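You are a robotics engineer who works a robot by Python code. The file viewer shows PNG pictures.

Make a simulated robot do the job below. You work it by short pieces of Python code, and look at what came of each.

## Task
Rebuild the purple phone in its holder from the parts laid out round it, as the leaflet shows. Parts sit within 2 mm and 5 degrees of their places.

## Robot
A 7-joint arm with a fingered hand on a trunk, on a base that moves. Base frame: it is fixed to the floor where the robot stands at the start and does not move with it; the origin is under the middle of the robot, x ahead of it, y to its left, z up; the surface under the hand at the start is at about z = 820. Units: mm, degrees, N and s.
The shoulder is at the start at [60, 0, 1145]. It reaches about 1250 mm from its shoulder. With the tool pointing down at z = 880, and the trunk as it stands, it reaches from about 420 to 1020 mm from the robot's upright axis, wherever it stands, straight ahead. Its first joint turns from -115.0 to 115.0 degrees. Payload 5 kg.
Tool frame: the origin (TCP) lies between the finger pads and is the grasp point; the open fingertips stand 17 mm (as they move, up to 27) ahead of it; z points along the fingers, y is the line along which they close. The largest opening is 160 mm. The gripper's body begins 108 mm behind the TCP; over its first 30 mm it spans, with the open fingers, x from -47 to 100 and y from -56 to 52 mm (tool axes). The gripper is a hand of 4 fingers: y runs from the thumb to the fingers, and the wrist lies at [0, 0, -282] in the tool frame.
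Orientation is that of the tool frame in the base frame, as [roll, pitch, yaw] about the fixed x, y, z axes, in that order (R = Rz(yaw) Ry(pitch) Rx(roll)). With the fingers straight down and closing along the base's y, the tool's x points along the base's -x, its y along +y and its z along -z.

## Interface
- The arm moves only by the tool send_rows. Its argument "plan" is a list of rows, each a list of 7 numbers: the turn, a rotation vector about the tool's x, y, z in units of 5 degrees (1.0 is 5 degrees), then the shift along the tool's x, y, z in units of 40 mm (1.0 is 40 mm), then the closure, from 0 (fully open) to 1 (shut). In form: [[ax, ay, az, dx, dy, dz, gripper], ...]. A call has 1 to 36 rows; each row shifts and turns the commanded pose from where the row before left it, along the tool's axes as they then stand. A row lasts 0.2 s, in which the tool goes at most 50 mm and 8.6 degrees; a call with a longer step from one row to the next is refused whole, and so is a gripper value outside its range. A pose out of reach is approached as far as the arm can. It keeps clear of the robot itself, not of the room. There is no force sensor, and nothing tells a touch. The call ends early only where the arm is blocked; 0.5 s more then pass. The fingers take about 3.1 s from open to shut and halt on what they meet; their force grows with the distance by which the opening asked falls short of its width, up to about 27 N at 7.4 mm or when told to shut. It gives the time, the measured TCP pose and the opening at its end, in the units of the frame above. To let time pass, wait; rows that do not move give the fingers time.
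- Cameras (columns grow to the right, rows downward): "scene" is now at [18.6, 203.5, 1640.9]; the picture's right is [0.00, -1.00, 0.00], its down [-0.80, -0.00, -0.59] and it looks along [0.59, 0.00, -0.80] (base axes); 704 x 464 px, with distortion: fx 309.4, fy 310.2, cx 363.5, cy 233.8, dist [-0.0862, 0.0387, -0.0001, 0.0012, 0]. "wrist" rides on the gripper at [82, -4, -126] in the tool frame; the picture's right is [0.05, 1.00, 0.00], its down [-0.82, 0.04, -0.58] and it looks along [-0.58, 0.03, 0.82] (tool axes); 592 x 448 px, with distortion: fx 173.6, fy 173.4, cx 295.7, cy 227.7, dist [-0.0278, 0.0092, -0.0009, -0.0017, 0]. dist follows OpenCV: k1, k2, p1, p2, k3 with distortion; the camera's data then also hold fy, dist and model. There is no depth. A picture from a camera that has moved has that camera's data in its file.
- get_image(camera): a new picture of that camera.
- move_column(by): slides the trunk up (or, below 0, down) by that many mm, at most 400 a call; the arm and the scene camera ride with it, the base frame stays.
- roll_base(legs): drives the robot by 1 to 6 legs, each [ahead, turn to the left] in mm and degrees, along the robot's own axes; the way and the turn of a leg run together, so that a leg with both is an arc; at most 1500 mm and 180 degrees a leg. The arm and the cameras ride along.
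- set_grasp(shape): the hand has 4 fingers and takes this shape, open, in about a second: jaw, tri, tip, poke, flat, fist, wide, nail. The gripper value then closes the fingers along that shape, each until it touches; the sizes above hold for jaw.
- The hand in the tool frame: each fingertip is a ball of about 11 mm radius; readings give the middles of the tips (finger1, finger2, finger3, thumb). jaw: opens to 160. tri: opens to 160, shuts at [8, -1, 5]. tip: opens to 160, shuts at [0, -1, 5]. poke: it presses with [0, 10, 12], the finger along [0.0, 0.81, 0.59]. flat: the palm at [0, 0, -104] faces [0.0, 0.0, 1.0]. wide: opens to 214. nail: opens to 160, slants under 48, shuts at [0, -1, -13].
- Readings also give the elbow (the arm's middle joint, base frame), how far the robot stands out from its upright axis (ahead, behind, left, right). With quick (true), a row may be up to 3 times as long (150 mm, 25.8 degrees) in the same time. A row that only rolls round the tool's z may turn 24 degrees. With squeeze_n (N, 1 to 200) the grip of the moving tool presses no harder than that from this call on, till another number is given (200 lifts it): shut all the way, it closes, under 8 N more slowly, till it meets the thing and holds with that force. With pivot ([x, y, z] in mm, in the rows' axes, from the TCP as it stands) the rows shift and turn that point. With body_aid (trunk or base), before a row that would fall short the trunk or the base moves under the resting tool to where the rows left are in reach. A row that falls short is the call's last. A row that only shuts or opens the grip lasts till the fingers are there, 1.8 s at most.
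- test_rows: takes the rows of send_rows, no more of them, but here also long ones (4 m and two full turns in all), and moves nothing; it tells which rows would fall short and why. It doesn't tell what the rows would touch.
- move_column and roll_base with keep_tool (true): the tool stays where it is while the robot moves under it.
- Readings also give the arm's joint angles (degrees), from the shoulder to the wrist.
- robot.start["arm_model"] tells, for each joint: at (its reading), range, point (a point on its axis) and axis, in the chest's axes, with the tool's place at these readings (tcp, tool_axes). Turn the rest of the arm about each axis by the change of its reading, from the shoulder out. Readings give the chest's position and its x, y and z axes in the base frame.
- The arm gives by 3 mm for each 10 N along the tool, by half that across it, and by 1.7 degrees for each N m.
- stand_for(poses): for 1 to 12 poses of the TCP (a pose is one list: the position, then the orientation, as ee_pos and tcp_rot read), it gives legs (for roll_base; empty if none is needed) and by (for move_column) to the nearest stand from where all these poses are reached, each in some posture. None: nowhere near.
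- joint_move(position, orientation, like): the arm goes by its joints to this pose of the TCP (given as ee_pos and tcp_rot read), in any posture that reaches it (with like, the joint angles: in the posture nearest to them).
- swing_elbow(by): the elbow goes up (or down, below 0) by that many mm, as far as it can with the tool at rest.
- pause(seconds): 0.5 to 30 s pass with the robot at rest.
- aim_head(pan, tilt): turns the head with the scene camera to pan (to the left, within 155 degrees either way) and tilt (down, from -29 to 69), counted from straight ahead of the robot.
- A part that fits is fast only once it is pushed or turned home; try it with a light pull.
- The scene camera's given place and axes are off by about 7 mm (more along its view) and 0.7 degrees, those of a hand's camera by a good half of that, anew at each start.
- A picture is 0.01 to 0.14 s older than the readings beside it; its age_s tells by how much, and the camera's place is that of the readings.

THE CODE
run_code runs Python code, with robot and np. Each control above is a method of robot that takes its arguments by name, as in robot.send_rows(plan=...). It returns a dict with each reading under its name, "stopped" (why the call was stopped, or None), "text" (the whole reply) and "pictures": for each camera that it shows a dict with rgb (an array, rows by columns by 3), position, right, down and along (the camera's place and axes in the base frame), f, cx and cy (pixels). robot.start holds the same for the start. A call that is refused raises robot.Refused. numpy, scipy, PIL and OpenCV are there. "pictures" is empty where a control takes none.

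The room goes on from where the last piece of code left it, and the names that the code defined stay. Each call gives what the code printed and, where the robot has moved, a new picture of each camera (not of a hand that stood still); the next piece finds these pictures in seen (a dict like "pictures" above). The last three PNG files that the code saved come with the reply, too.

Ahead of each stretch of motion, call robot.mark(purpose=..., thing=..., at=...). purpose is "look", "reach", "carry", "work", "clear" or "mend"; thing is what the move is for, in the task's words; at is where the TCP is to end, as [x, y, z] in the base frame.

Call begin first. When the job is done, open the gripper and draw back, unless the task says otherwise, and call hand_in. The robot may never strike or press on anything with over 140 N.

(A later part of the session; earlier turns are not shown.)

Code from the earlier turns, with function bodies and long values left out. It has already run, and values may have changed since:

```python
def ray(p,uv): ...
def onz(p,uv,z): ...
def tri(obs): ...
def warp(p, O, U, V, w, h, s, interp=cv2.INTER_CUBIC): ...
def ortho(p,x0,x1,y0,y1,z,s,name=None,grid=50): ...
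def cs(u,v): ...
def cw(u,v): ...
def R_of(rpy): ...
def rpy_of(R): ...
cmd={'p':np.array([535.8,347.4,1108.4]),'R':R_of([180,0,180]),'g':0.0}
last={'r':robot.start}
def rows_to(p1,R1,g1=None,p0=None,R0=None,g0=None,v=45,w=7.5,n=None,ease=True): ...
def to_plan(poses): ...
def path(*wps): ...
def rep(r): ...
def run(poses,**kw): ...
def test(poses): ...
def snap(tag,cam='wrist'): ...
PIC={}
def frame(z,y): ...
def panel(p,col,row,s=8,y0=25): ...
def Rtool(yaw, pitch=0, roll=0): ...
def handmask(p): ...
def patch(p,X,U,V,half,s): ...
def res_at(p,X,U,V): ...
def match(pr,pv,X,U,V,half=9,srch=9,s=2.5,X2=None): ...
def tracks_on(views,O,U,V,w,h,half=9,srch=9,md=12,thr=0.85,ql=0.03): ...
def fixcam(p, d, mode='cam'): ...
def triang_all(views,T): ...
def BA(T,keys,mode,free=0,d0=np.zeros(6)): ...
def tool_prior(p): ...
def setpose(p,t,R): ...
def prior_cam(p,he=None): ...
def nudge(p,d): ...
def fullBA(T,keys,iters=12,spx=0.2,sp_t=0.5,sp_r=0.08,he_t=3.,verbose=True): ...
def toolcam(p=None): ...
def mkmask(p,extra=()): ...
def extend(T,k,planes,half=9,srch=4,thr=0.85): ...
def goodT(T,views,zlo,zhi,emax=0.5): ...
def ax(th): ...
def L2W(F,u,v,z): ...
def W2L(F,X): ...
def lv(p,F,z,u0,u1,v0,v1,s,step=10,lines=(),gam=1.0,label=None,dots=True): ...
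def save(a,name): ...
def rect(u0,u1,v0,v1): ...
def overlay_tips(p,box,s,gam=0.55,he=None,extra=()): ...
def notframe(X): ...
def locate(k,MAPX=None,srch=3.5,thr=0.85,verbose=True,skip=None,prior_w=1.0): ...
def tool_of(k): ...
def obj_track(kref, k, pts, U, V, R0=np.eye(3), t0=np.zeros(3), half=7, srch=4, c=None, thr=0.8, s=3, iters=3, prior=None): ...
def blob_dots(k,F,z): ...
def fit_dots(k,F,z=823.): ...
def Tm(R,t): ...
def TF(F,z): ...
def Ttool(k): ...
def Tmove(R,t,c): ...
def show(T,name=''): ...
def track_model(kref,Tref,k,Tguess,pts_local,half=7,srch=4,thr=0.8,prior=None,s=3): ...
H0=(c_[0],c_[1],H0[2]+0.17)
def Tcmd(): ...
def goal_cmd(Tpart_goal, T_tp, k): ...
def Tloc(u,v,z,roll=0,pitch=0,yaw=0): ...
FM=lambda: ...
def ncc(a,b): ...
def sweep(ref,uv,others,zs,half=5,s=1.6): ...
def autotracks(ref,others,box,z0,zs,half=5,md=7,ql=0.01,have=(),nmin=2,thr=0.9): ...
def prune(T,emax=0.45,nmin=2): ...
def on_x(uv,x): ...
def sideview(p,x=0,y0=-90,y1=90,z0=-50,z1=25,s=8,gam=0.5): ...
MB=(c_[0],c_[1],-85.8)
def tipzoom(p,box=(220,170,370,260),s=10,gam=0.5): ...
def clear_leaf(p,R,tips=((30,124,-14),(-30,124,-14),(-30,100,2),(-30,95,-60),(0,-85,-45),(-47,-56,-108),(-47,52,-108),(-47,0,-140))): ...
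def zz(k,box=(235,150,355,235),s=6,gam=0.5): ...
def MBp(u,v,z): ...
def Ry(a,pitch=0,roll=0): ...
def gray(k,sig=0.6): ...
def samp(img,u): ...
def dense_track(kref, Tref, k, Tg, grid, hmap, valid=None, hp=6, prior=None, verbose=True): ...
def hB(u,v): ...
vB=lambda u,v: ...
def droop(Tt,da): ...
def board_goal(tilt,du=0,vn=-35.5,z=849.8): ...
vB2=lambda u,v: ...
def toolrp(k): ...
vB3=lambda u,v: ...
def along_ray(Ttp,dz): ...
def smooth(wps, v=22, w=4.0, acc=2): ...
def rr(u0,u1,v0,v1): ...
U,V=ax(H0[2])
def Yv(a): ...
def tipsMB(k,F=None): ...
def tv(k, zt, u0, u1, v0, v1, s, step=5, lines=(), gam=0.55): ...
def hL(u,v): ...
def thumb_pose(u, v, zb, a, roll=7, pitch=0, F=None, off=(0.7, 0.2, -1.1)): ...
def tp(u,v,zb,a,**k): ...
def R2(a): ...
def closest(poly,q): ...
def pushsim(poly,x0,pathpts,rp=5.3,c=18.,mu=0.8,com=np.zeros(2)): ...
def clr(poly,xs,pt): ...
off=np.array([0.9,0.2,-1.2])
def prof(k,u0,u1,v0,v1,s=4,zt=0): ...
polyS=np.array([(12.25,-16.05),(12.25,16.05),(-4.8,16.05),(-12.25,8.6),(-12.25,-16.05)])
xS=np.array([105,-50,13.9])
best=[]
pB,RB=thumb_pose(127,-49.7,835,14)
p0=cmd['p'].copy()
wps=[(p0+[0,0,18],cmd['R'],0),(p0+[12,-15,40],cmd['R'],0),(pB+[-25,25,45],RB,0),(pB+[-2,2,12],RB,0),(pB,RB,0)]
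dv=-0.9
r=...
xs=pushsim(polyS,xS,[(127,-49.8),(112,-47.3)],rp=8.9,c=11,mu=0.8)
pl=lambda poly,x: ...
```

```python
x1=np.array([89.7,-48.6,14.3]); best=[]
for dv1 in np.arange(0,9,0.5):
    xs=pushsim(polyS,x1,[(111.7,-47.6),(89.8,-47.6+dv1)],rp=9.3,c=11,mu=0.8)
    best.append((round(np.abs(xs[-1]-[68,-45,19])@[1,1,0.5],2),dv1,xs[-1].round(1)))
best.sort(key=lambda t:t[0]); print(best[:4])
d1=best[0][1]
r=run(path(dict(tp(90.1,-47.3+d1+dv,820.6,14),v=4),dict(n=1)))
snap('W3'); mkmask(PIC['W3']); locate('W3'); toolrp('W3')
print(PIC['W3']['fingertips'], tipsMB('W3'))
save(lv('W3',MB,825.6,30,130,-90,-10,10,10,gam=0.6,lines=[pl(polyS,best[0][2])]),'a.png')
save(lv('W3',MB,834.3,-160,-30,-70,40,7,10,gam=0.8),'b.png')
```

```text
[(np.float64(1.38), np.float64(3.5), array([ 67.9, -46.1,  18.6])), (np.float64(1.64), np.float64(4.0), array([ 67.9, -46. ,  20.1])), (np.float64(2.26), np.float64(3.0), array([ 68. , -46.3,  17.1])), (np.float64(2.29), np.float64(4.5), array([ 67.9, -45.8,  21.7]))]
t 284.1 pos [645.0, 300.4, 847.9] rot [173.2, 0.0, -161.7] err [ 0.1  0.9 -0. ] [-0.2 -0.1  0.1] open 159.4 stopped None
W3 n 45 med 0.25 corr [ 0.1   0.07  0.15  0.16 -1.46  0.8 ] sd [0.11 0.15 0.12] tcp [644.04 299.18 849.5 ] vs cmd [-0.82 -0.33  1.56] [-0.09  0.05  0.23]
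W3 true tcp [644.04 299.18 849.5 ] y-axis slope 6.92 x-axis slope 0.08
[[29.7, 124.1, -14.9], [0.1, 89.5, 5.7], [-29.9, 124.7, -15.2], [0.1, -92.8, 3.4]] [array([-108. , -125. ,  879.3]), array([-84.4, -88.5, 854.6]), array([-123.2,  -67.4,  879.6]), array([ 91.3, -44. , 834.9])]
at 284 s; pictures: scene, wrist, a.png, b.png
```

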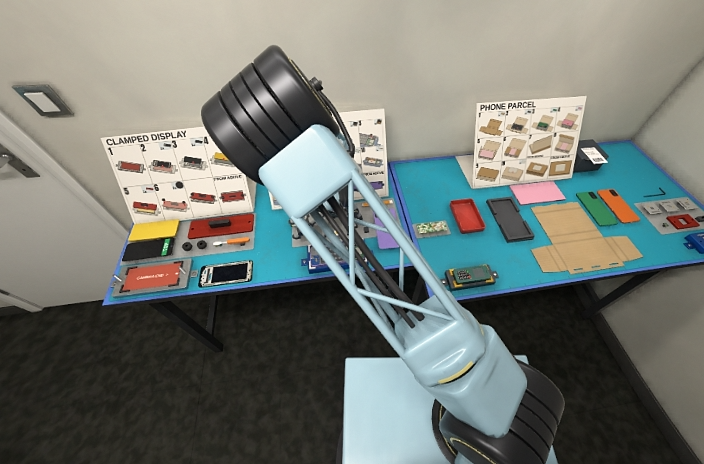

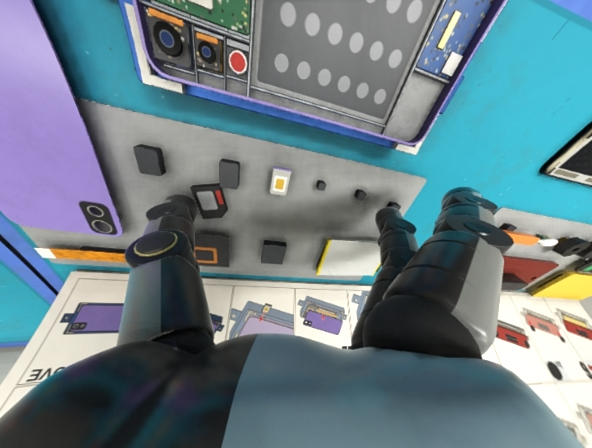

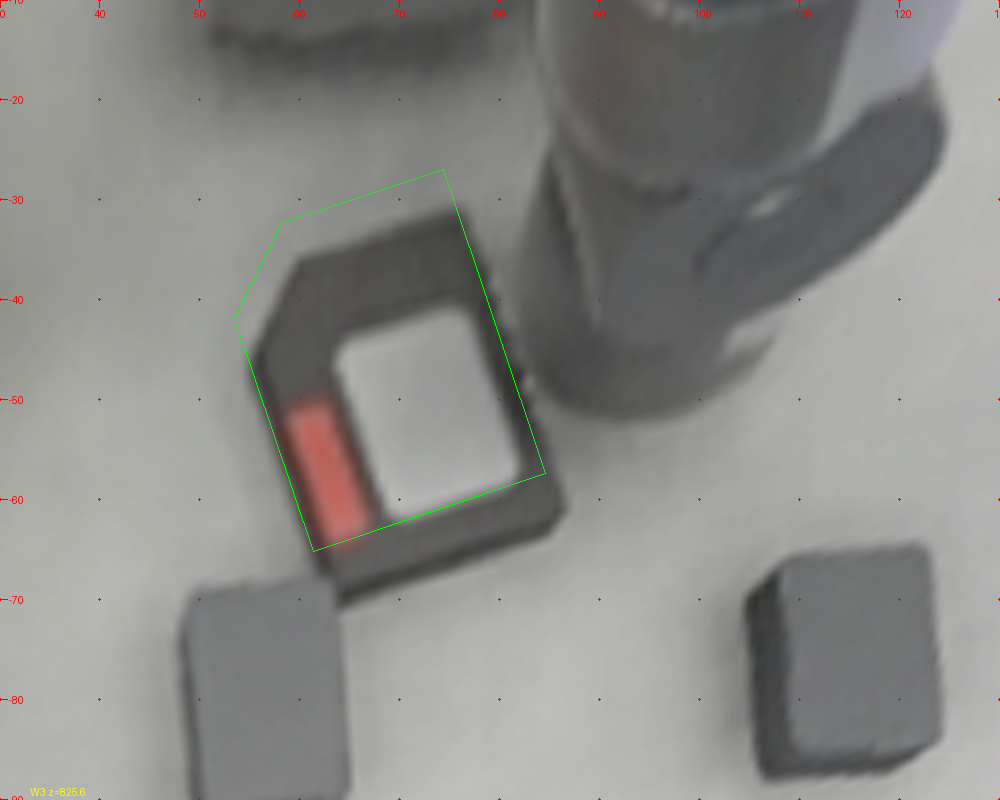

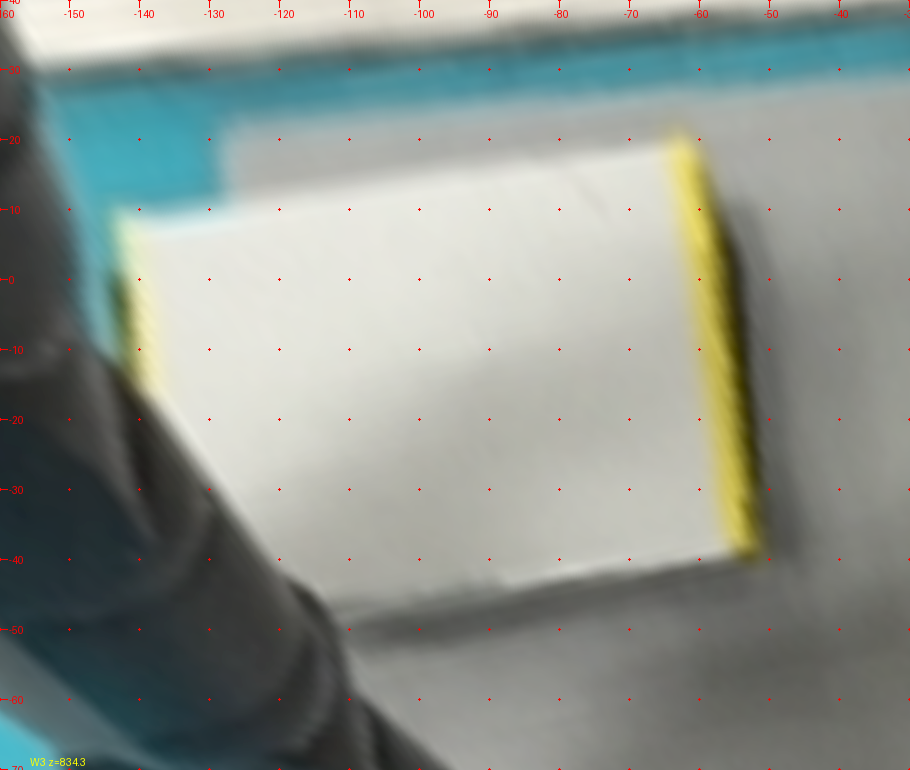

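```python
Rg=Ry(17); pg=MBp(66.6,-49,820.3)+np.array([1.1,0.4,0])
print(W2L(H0,MBp(-42.2,-113.7,830)))
robot.mark(purpose='reach',thing='speaker',at=[float(x) for x in pg])
p0=cmd['p'].copy(); R0=cmd['R']
wps=[(p0+[0,-1.5,10],R0,0.0),(p0*0.6+pg*0.4+[0,0,26],Ry(15,0,4),0.35),(pg+[0,0,40],Rg,0.795),(pg+[0,0,30],Rg,0.795),(pg+[0,0,16],Rg,0.795)]
r=run(smooth(wps,v=6,w=2.5,acc=2))
snap('W4'); mkmask(PIC['W4']); locate('W4'); toolrp('W4')
print(PIC['W4']['fingertips'], tipsMB('W4'))
zt=tool_of('W4')[0][2]-825.6
save(tv('W4',zt,-50,50,-40,40,10),'b.png')
```

```text
[-52.61336324  68.07025399 830.        ]
t 288.6 pos [666.9, 237.7, 837.1] rot [179.9, -0.2, -159.1] err [-0.3  0.9  0.8] [ 0.   0.2 -0.3] open 34.1 stopped None
W4 n 27 med 0.47 corr [ 0.03  0.02  0.05  0.15 -0.47  1.18] sd [0.15 0.17 0.15] tcp [666.56 237.1  837.89] vs cmd [-0.66  0.33  1.59] [ 0.03  0.27 -0.3 ]
W4 true tcp [666.56 237.1  837.89] y-axis slope 0.13 x-axis slope 0.24
[[30.1, 124.8, -14.6], [-0.9, 27.1, -11.4], [-29.9, 122.6, -14.2], [0.2, -30.5, -13.9]] [array([ -45. , -113.1,  852.9]), array([ 39.7, -55.4, 849.3]), array([-60.1, -55. , 852.2]), array([ 95.2, -39.9, 851.7])]
at 289 s; pictures: scene, wrist, b.png
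```

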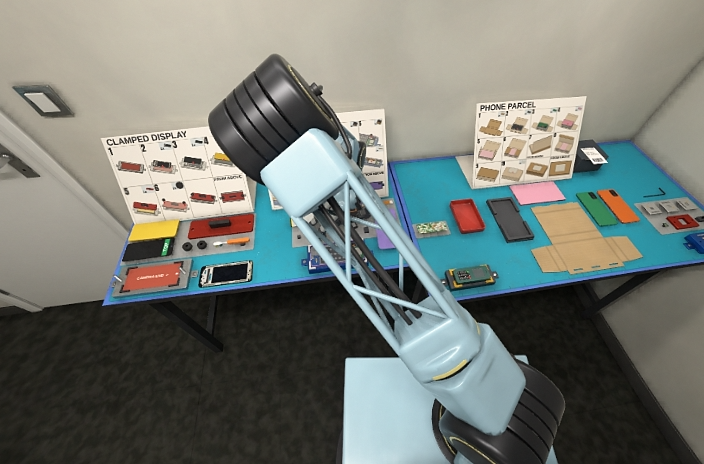

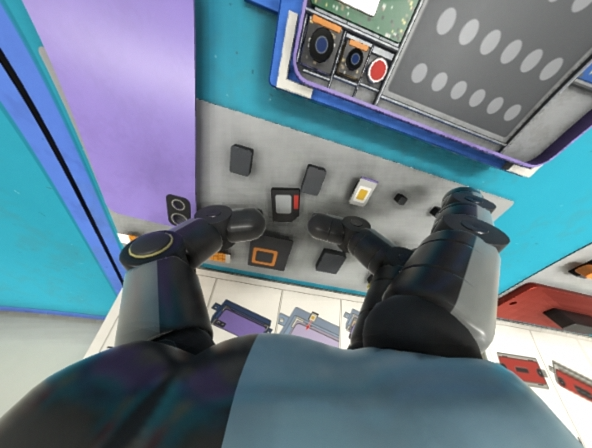

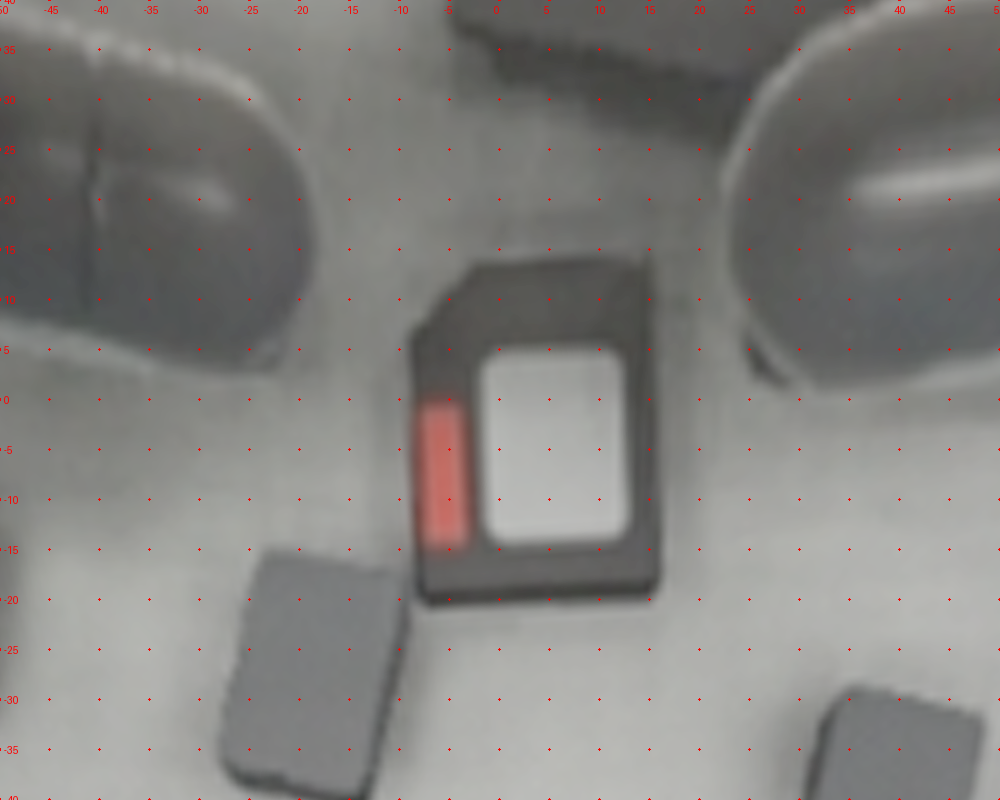

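```python
R=cmd['R']; pg2=pg+R[:,1]*(-1.3)+R[:,0]*(0.8)
run(path(dict(p=pg2+[0,0,5],v=8),dict(p=pg2,v=3),dict(n=1)))
print(last['r']['fingertips'])
r=run([(cmd['p'],cmd['R'],1.0)],squeeze_n=4)
snap('W5'); mkmask(PIC['W5']); locate('W5'); toolrp('W5')
print(PIC['W5']['fingertips'], tipsMB('W5'))
save(tv('W5',-4,-50,50,-40,40,10),'b.png')
```

```text
t 289.8 pos [667.6, 235.7, 821.0] rot [179.9, -0.2, -159.1] err [0.7 0.4 0.7] [ 0.   0.2 -0.3] open 33.8 stopped None
[[30.1, 124.8, -14.6], [-0.6, 26.9, -12.0], [-29.9, 122.6, -14.2], [0.2, -30.5, -13.9]]
t 291.3 pos [665.8, 235.8, 822.2] rot [179.7, -0.1, -159.1] err [-1.1  0.5  1.9] [ 0.2  0.2 -0.3] open 16.5 stopped None
W5 n 12 med 0.98 corr [ 0.02  0.02 -0.03 -0.11 -0.78  0.03] sd [0.25 0.21 0.18] tcp [665.47 235.52 822.39] vs cmd [-1.48  0.25  2.09] [ 0.29  0.25 -0.33]
W5 true tcp [665.47 235.52 822.39] y-axis slope 0.36 x-axis slope 0.13
[[30.0, 117.1, -9.2], [-0.2, 17.1, -12.0], [-29.9, 116.8, -8.3], [-1.0, -24.2, -14.7]] [array([ -36.1, -112. ,  832.4]), array([ 51. , -54.4, 834.5]), array([-53. , -54.6, 831.3]), array([ 90.4, -41.8, 836.9])]
at 291 s; pictures: scene, wrist, b.png
```

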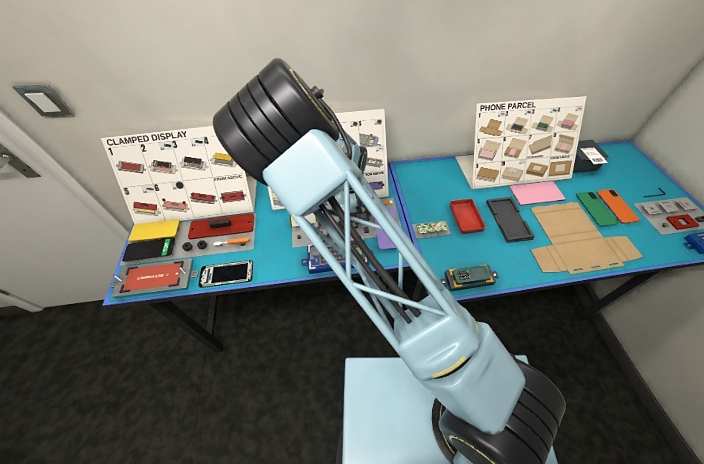

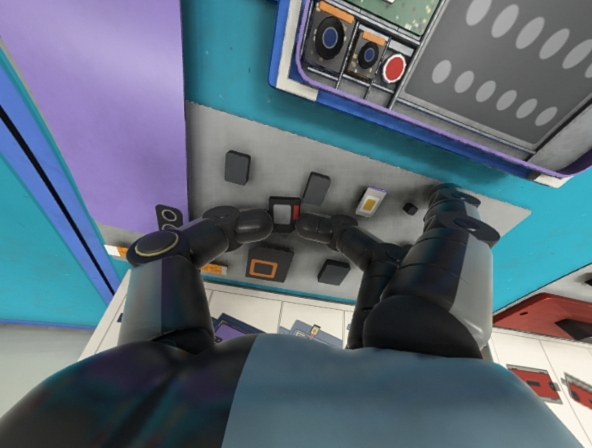

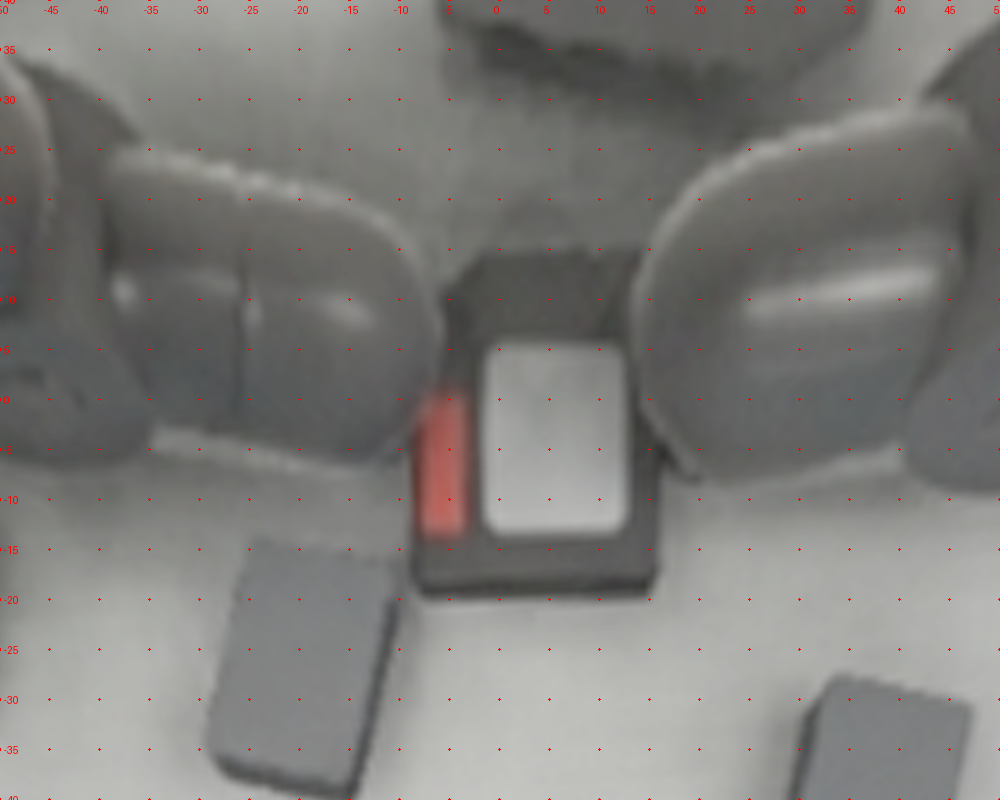

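```python
robot.mark(purpose='carry',thing='speaker',at=[float(x) for x in L2W(H0,-70.7,20.5,855)])
p0=cmd['p'].copy()
r=run(path(dict(n=1),dict(p=p0+[0,0,4],v=2),dict(p=p0+[0,0,20],v=6),dict(p=p0+[0,0,24],v=4)),squeeze_n=3)
snap('W6'); mkmask(PIC['W6']); locate('W6'); toolrp('W6')
print(PIC['W6']['fingertips'])
save(np.hstack([tv(k,-4,-25,30,-30,30,12) for k in ('W5','W6')]),'b.png')
```

```text
t 293.3 pos [666.0, 236.4, 845.2] rot [-179.9, 0.0, -158.9] err [-0.9  1.1  0.9] [-0.1 -0.  -0.1] open 15.4 stopped None
W6 n 31 med 0.47 corr [ 0.16 -0.01  0.17  0.64 -1.45 -0.22] sd [0.14 0.12 0.09] tcp [666.31 235.44 845.75] vs cmd [-0.64  0.17  1.45] [0.14 0.07 0.12]
W6 true tcp [666.31 235.44 845.75] y-axis slope 0.15 x-axis slope 0.02
[[30.3, 110.0, -4.6], [1.1, 17.2, -11.7], [-30.0, 111.1, -3.8], [-1.0, -24.2, -14.7]]
at 293 s; pictures: scene, wrist, b.png
```

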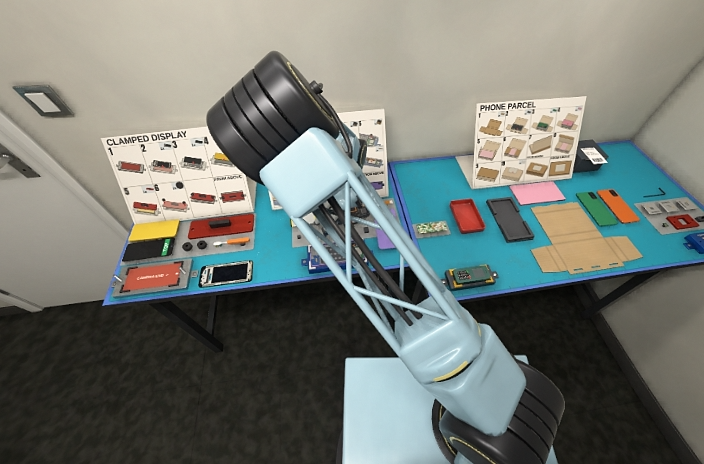

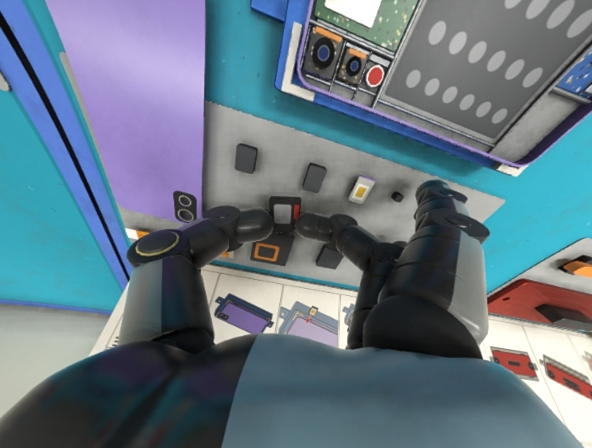

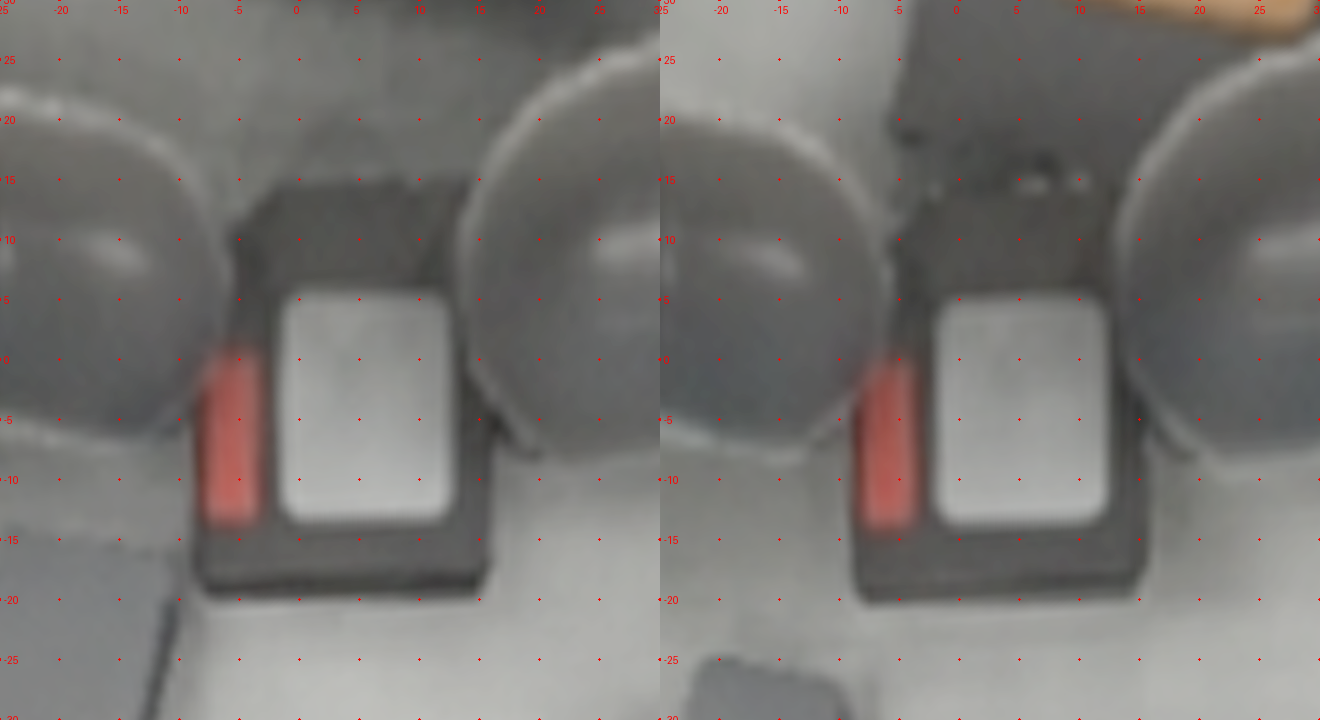

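```python
Rh=Rtool(7.7)
pt=L2W(H0,-69.55,21.9,860)+off
p0=cmd['p'].copy()
wps=[(p0+[-3,3,26],Ry(16.5),1.0),((p0+pt)/2*[1,1,0]+[0,0,882],Ry(10),1.0),(pt+[5,-4,14],Rh,1.0),(pt,Rh,1.0)]
r=run(smooth(wps,v=16,w=2.5,acc=3),squeeze_n=3)
ex=[[(-22,-18,-4),(22,-18,-4),(22,12,-4),(-22,12,-4)]]
snap('W7'); mkmask(PIC['W7'],extra=ex); locate('W7'); toolrp('W7')
print(PIC['W7']['fingertips'], W2L(H0,tool_of('W7')[0]))
zt=tool_of('W7')[0][2]
save(np.hstack([lv('W7',H0,z,-100,-40,-15,55,10,5,lines=[rr(-80.3,-54,2.3,36.3)],gam=0.6) for z in (853.9,zt+4)]),'a.png')
```

```text
t 296.9 pos [545.5, 350.9, 859.8] rot [-179.9, -0.1, -172.1] err [-0.9  0.5  1. ] [-0.1  0.1  0.2] open 15.4 stopped None
W7 n 41 med 0.51 corr [ 0.03 -0.08  0.05  0.04 -0.26  0.04] sd [0.15 0.15 0.13] tcp [545.   351.15 859.86] vs cmd [-1.39  0.77  1.06] [-0.09  0.05  0.27]
W7 true tcp [545.   351.15 859.86] y-axis slope -0.09 x-axis slope 0.06
[[30.3, 110.0, -4.6], [1.1, 17.2, -11.7], [-30.0, 111.1, -3.8], [-1.0, -24.2, -14.7]] [-70.58399636  21.55753205 859.86259477]
at 297 s; pictures: scene, wrist, a.png
```

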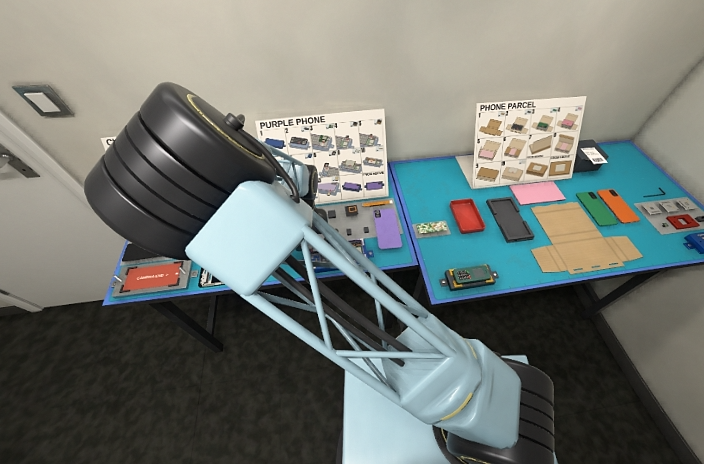

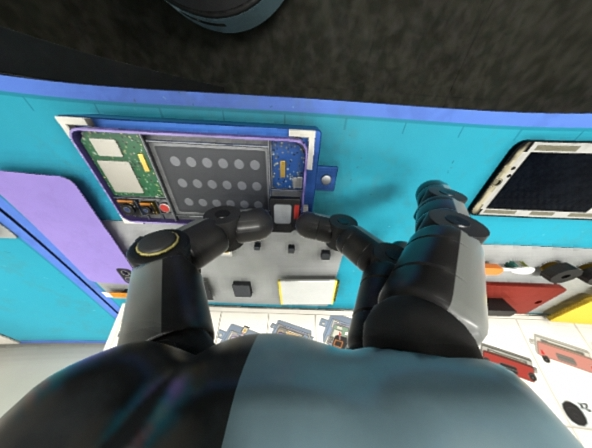

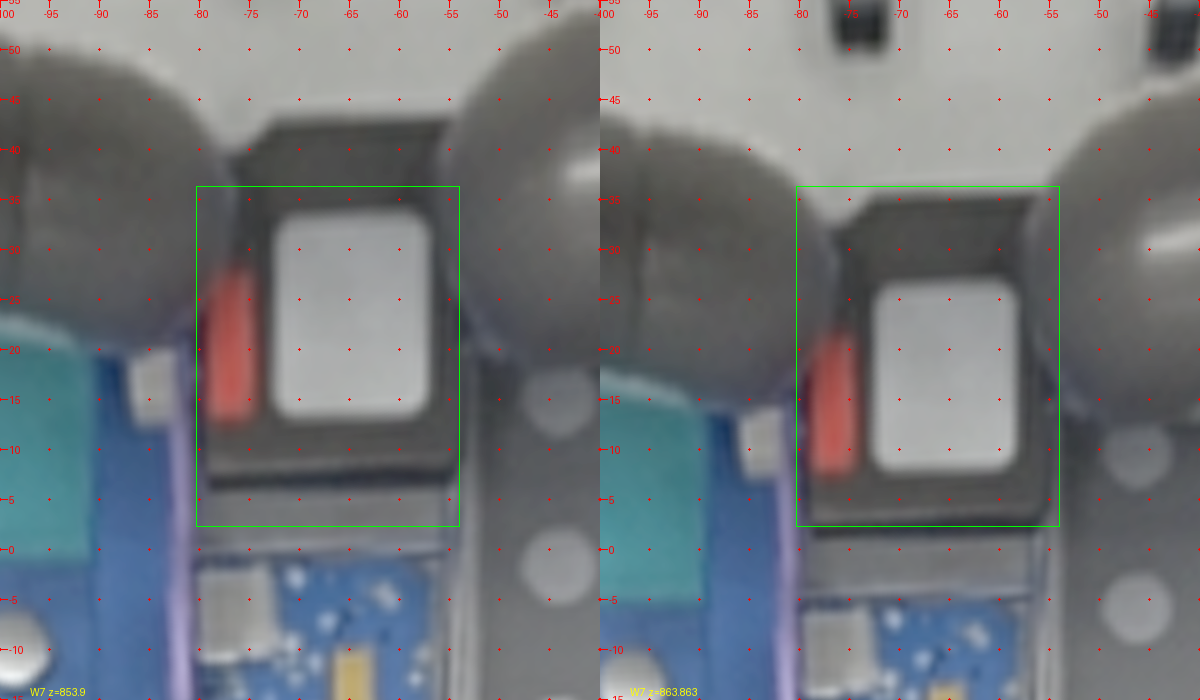

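```python
p1=cmd['p']+U*0.2+V*0.2; p1[2]=853.9
r=run(path(dict(p=p1,v=2.0),dict(n=1)),squeeze_n=3)
snap('W8'); mkmask(PIC['W8'],extra=ex); locate('W8'); toolrp('W8')
print(PIC['W8']['fingertips'], W2L(H0,tool_of('W8')[0]))
zt=tool_of('W8')[0][2]
save(np.hstack([lv('W8',H0,z,-100,-40,-45,55,9,5,lines=[rr(-80.3,-54,2.3,36.3),rr(-80.3,-54,-36.3,0.9)],gam=0.6) for z in (851.5,zt+4)]),'a.png')
save(lv('W8',H0,853.9,-100,100,-50,55,6,10,lines=[rr(-80.3,80.3,-36.3,36.3)],gam=0.6),'b.png')
```

```text
t 297.9 pos [545.6, 350.9, 854.5] rot [-179.9, -0.2, -172.7] err [-1.   0.7  0.6] [-0.1  0.2 -0.4] open 15.4 stopped None
W8 n 39 med 0.59 corr [ 0.08 -0.15  0.03  0.25  0.93  0.32] sd [0.18 0.17 0.15] tcp [545.56 351.64 855.3 ] vs cmd [-1.06  1.44  1.4 ] [-0.04 -0.   -0.3 ]
W8 true tcp [545.56 351.64 855.3 ] y-axis slope -0.04 x-axis slope 0.00
[[30.3, 110.0, -4.6], [1.1, 17.2, -11.7], [-30.0, 111.1, -3.8], [-1.0, -24.2, -14.7]] [-70.99135239  22.18318359 855.29931207]
at 298 s; pictures: scene, wrist, a.png, b.png
```

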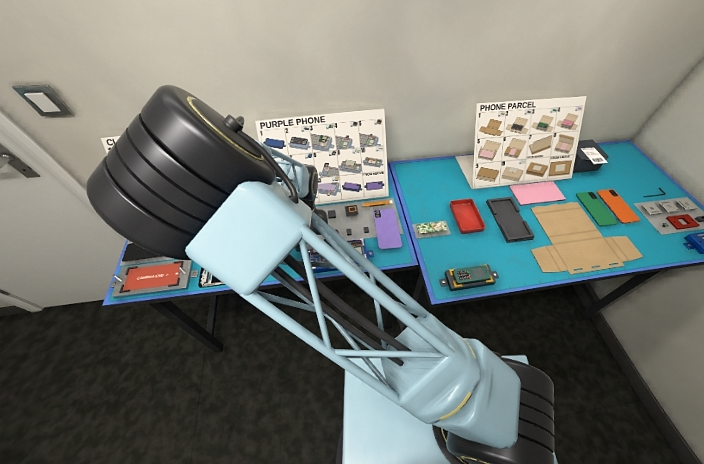

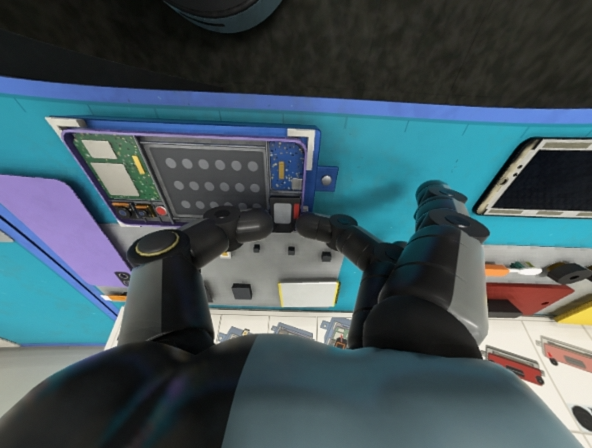

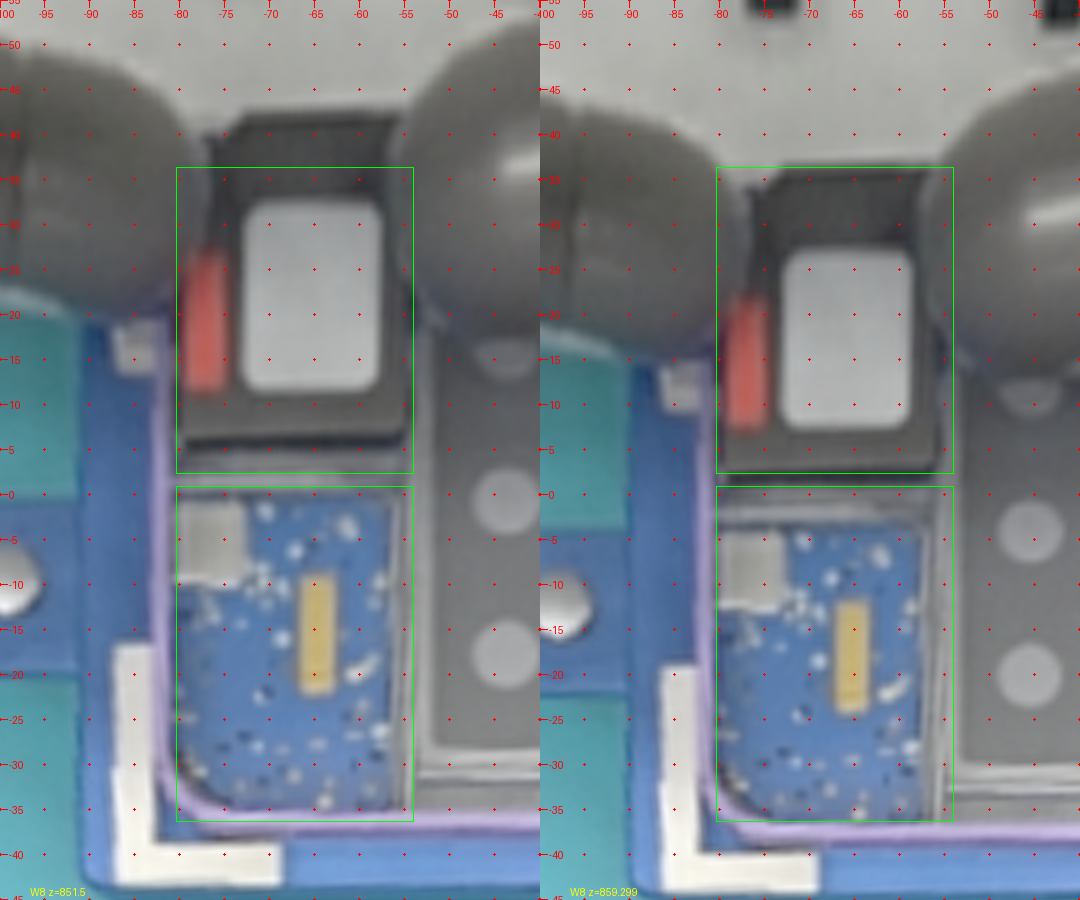

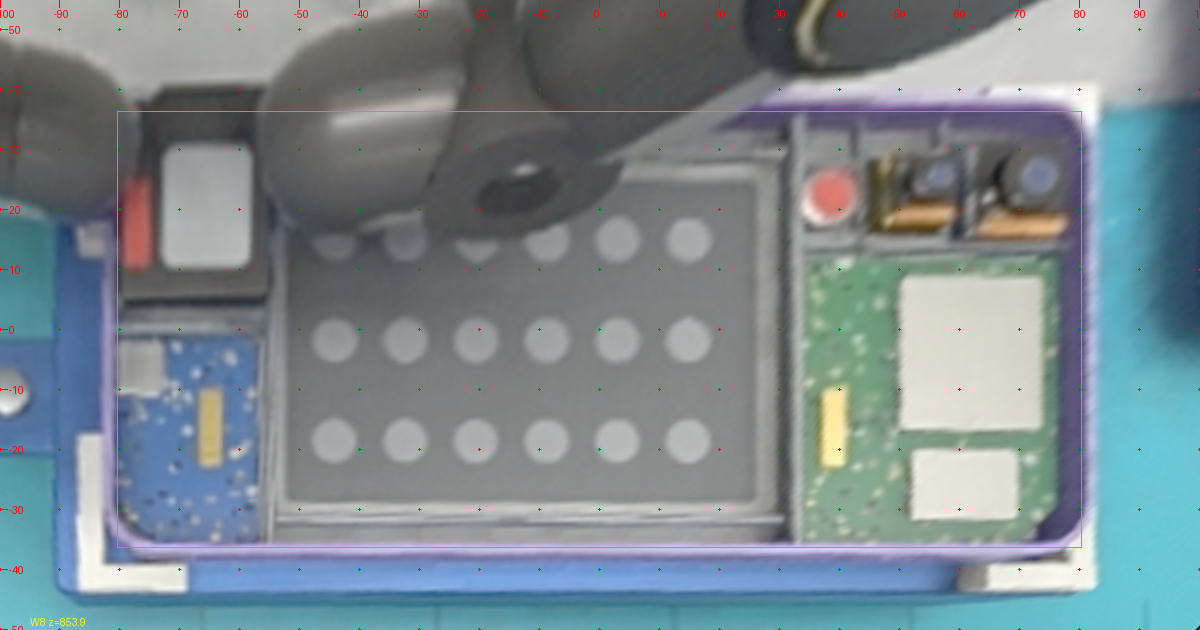

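```python
save(np.hstack([tv(k,-4,-16,22,-30,22,12,step=2,gam=0.5) for k in ('W6','W7','W8')]),'b.png')
save(np.hstack([lv(k,H0,853.9,-90,-45,-5,45,12,5,lines=[rr(-80.3,-54,2.3,36.3)],gam=0.6) for k in ('W1','V8')]),'a.png')
```

```text
at 298 s; pictures: b.png, a.png
```

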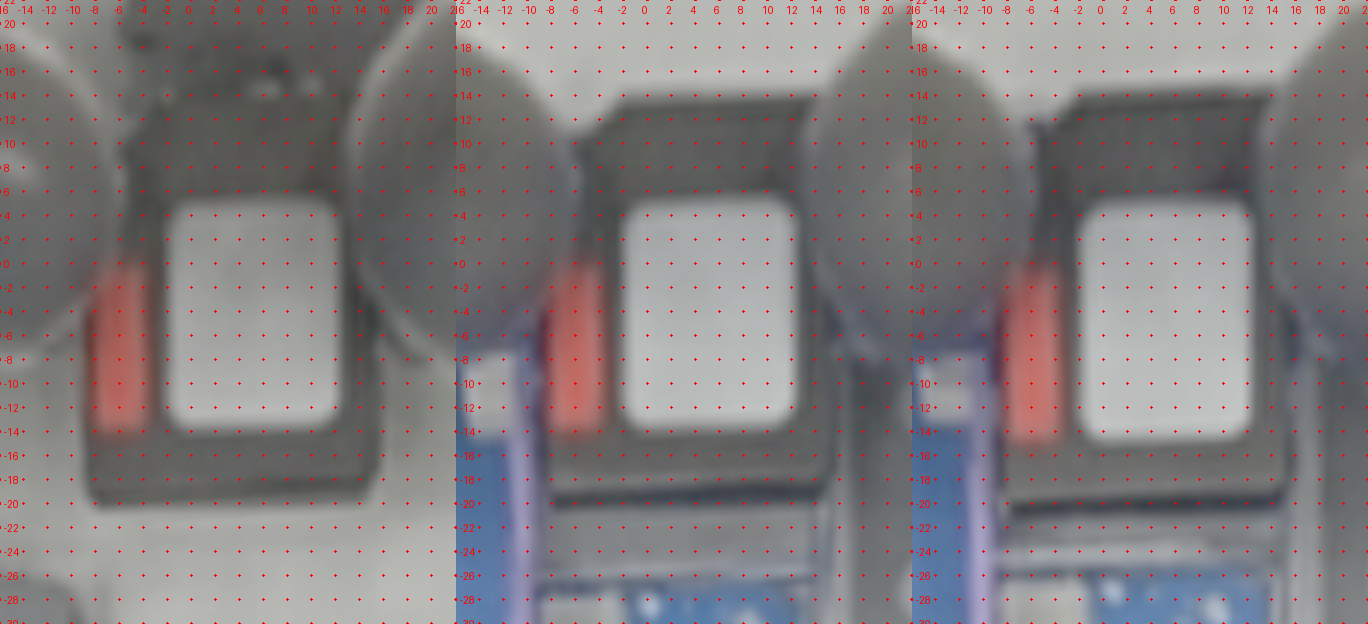

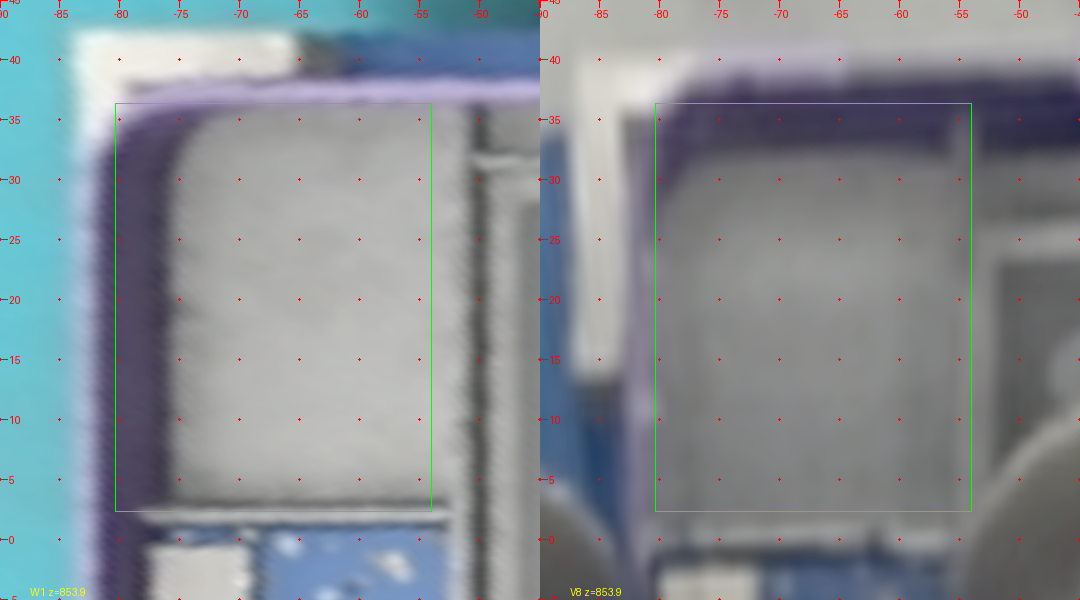

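```python
p1=cmd['p']+U*(-0.1)+V*(-1.0); p1[2]=853.6
r=run(path(dict(p=p1,v=1.0),dict(n=1)),squeeze_n=3)
snap('W9'); mkmask(PIC['W9'],extra=ex); locate('W9'); toolrp('W9')
print(PIC['W9']['fingertips'], W2L(H0,tool_of('W9')[0]))
save(np.hstack([tv(k,-4,-16,22,-30,22,12,step=2,gam=0.5) for k in ('W7','W8','W9')]),'b.png')
```

```text
t 298.6 pos [545.2, 350.0, 854.7] rot [-179.9, -0.1, -172.6] err [-0.4 -0.2  1.1] [-0.1  0.1 -0.3] open 15.4 stopped None
W9 n 36 med 0.62 corr [ 0.07 -0.1  -0.02 -0.21  0.21 -0.39] sd [0.18 0.14 0.15] tcp [544.87 351.21 855.05] vs cmd [-0.74  1.05  1.45] [-0.02 -0.02 -0.27]
W9 true tcp [544.87 351.21 855.05] y-axis slope -0.03 x-axis slope -0.02
[[30.3, 110.0, -4.6], [1.1, 17.2, -11.7], [-30.0, 111.1, -3.8], [-1.0, -24.2, -14.7]] [-70.65928328  21.44267717 855.05160839]
at 299 s; pictures: scene, wrist, b.png
```

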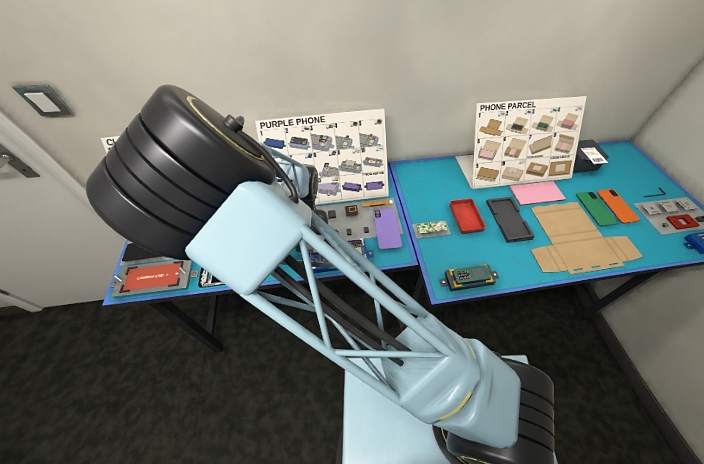

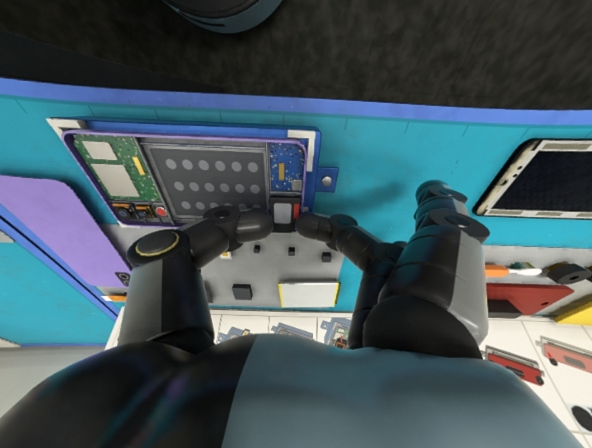

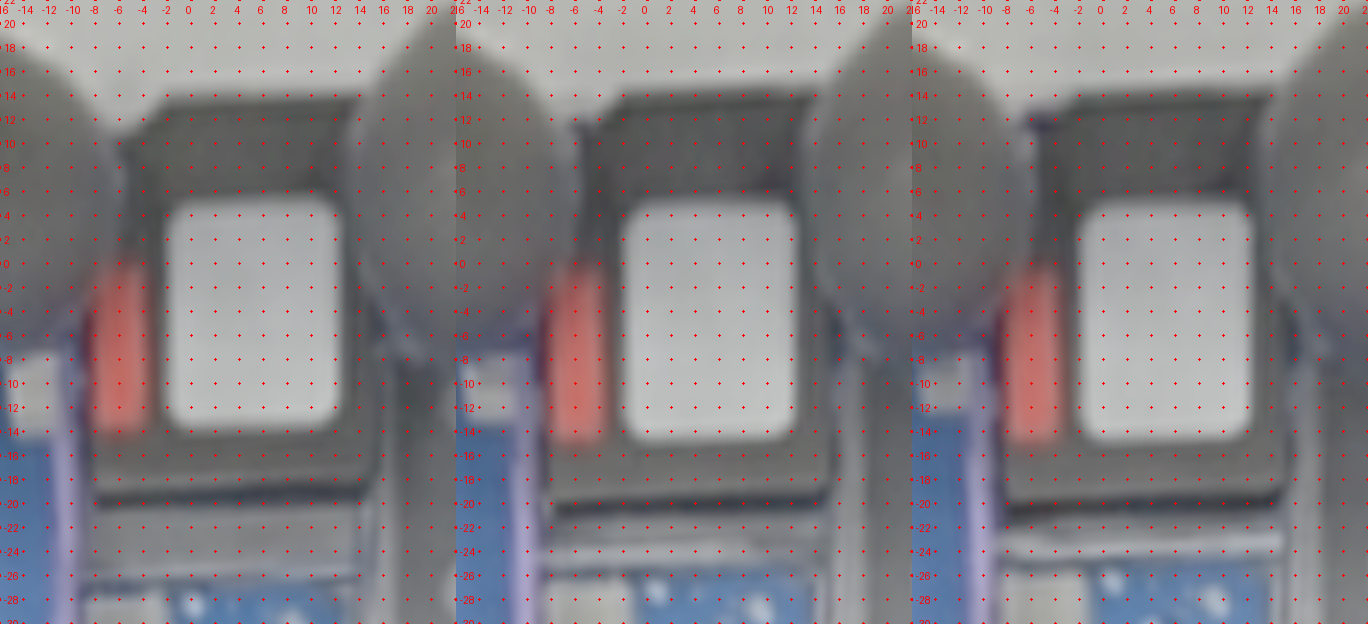

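```python
robot.mark(purpose='clear',thing='speaker',at=[float(x) for x in cmd['p']+[0,0,0.5]])
p1=cmd['p']+[0,0,0.5]
r=run([(p1,cmd['R'],0.85),(p1,cmd['R'],0.85),(p1,cmd['R'],0.85)],squeeze_n=30)
snap('W10'); mkmask(PIC['W10']); locate('W10'); toolrp('W10')
print(PIC['W10']['fingertips'], W2L(H0,tool_of('W10')[0]))
save(np.hstack([tv(k,-4,-16,22,-30,22,12,step=2,gam=0.5) for k in ('W9','W10')]),'b.png')
save(lv('W10',H0,852,-100,-40,-45,55,9,5,lines=[rr(-80.3,-54,2.3,36.3),rr(-80.3,-54,-36.3,0.9)],gam=0.6),'a.png')
```

```text
t 300.5 pos [545.1, 350.1, 854.8] rot [-179.9, -0.2, -172.6] err [-0.5 -0.1  0.7] [-0.1  0.2 -0.3] open 24.7 stopped None
W10 n 32 med 0.62 corr [ 0.1  -0.2  -0.1  -0.85  0.07 -0.54] sd [0.22 0.17 0.18] tcp [544.39 351.11 855.07] vs cmd [-1.22  0.95  0.97] [-0.   -0.06 -0.36]
W10 true tcp [544.39 351.11 855.07] y-axis slope -0.01 x-axis slope -0.06
[[30.7, 119.5, -11.3], [0.2, 22.1, -11.9], [-29.9, 124.4, -15.1], [0.0, -25.2, -14.5]] [-70.63723239  20.95061922 855.0700856 ]
at 301 s; pictures: scene, wrist, b.png, a.png
```

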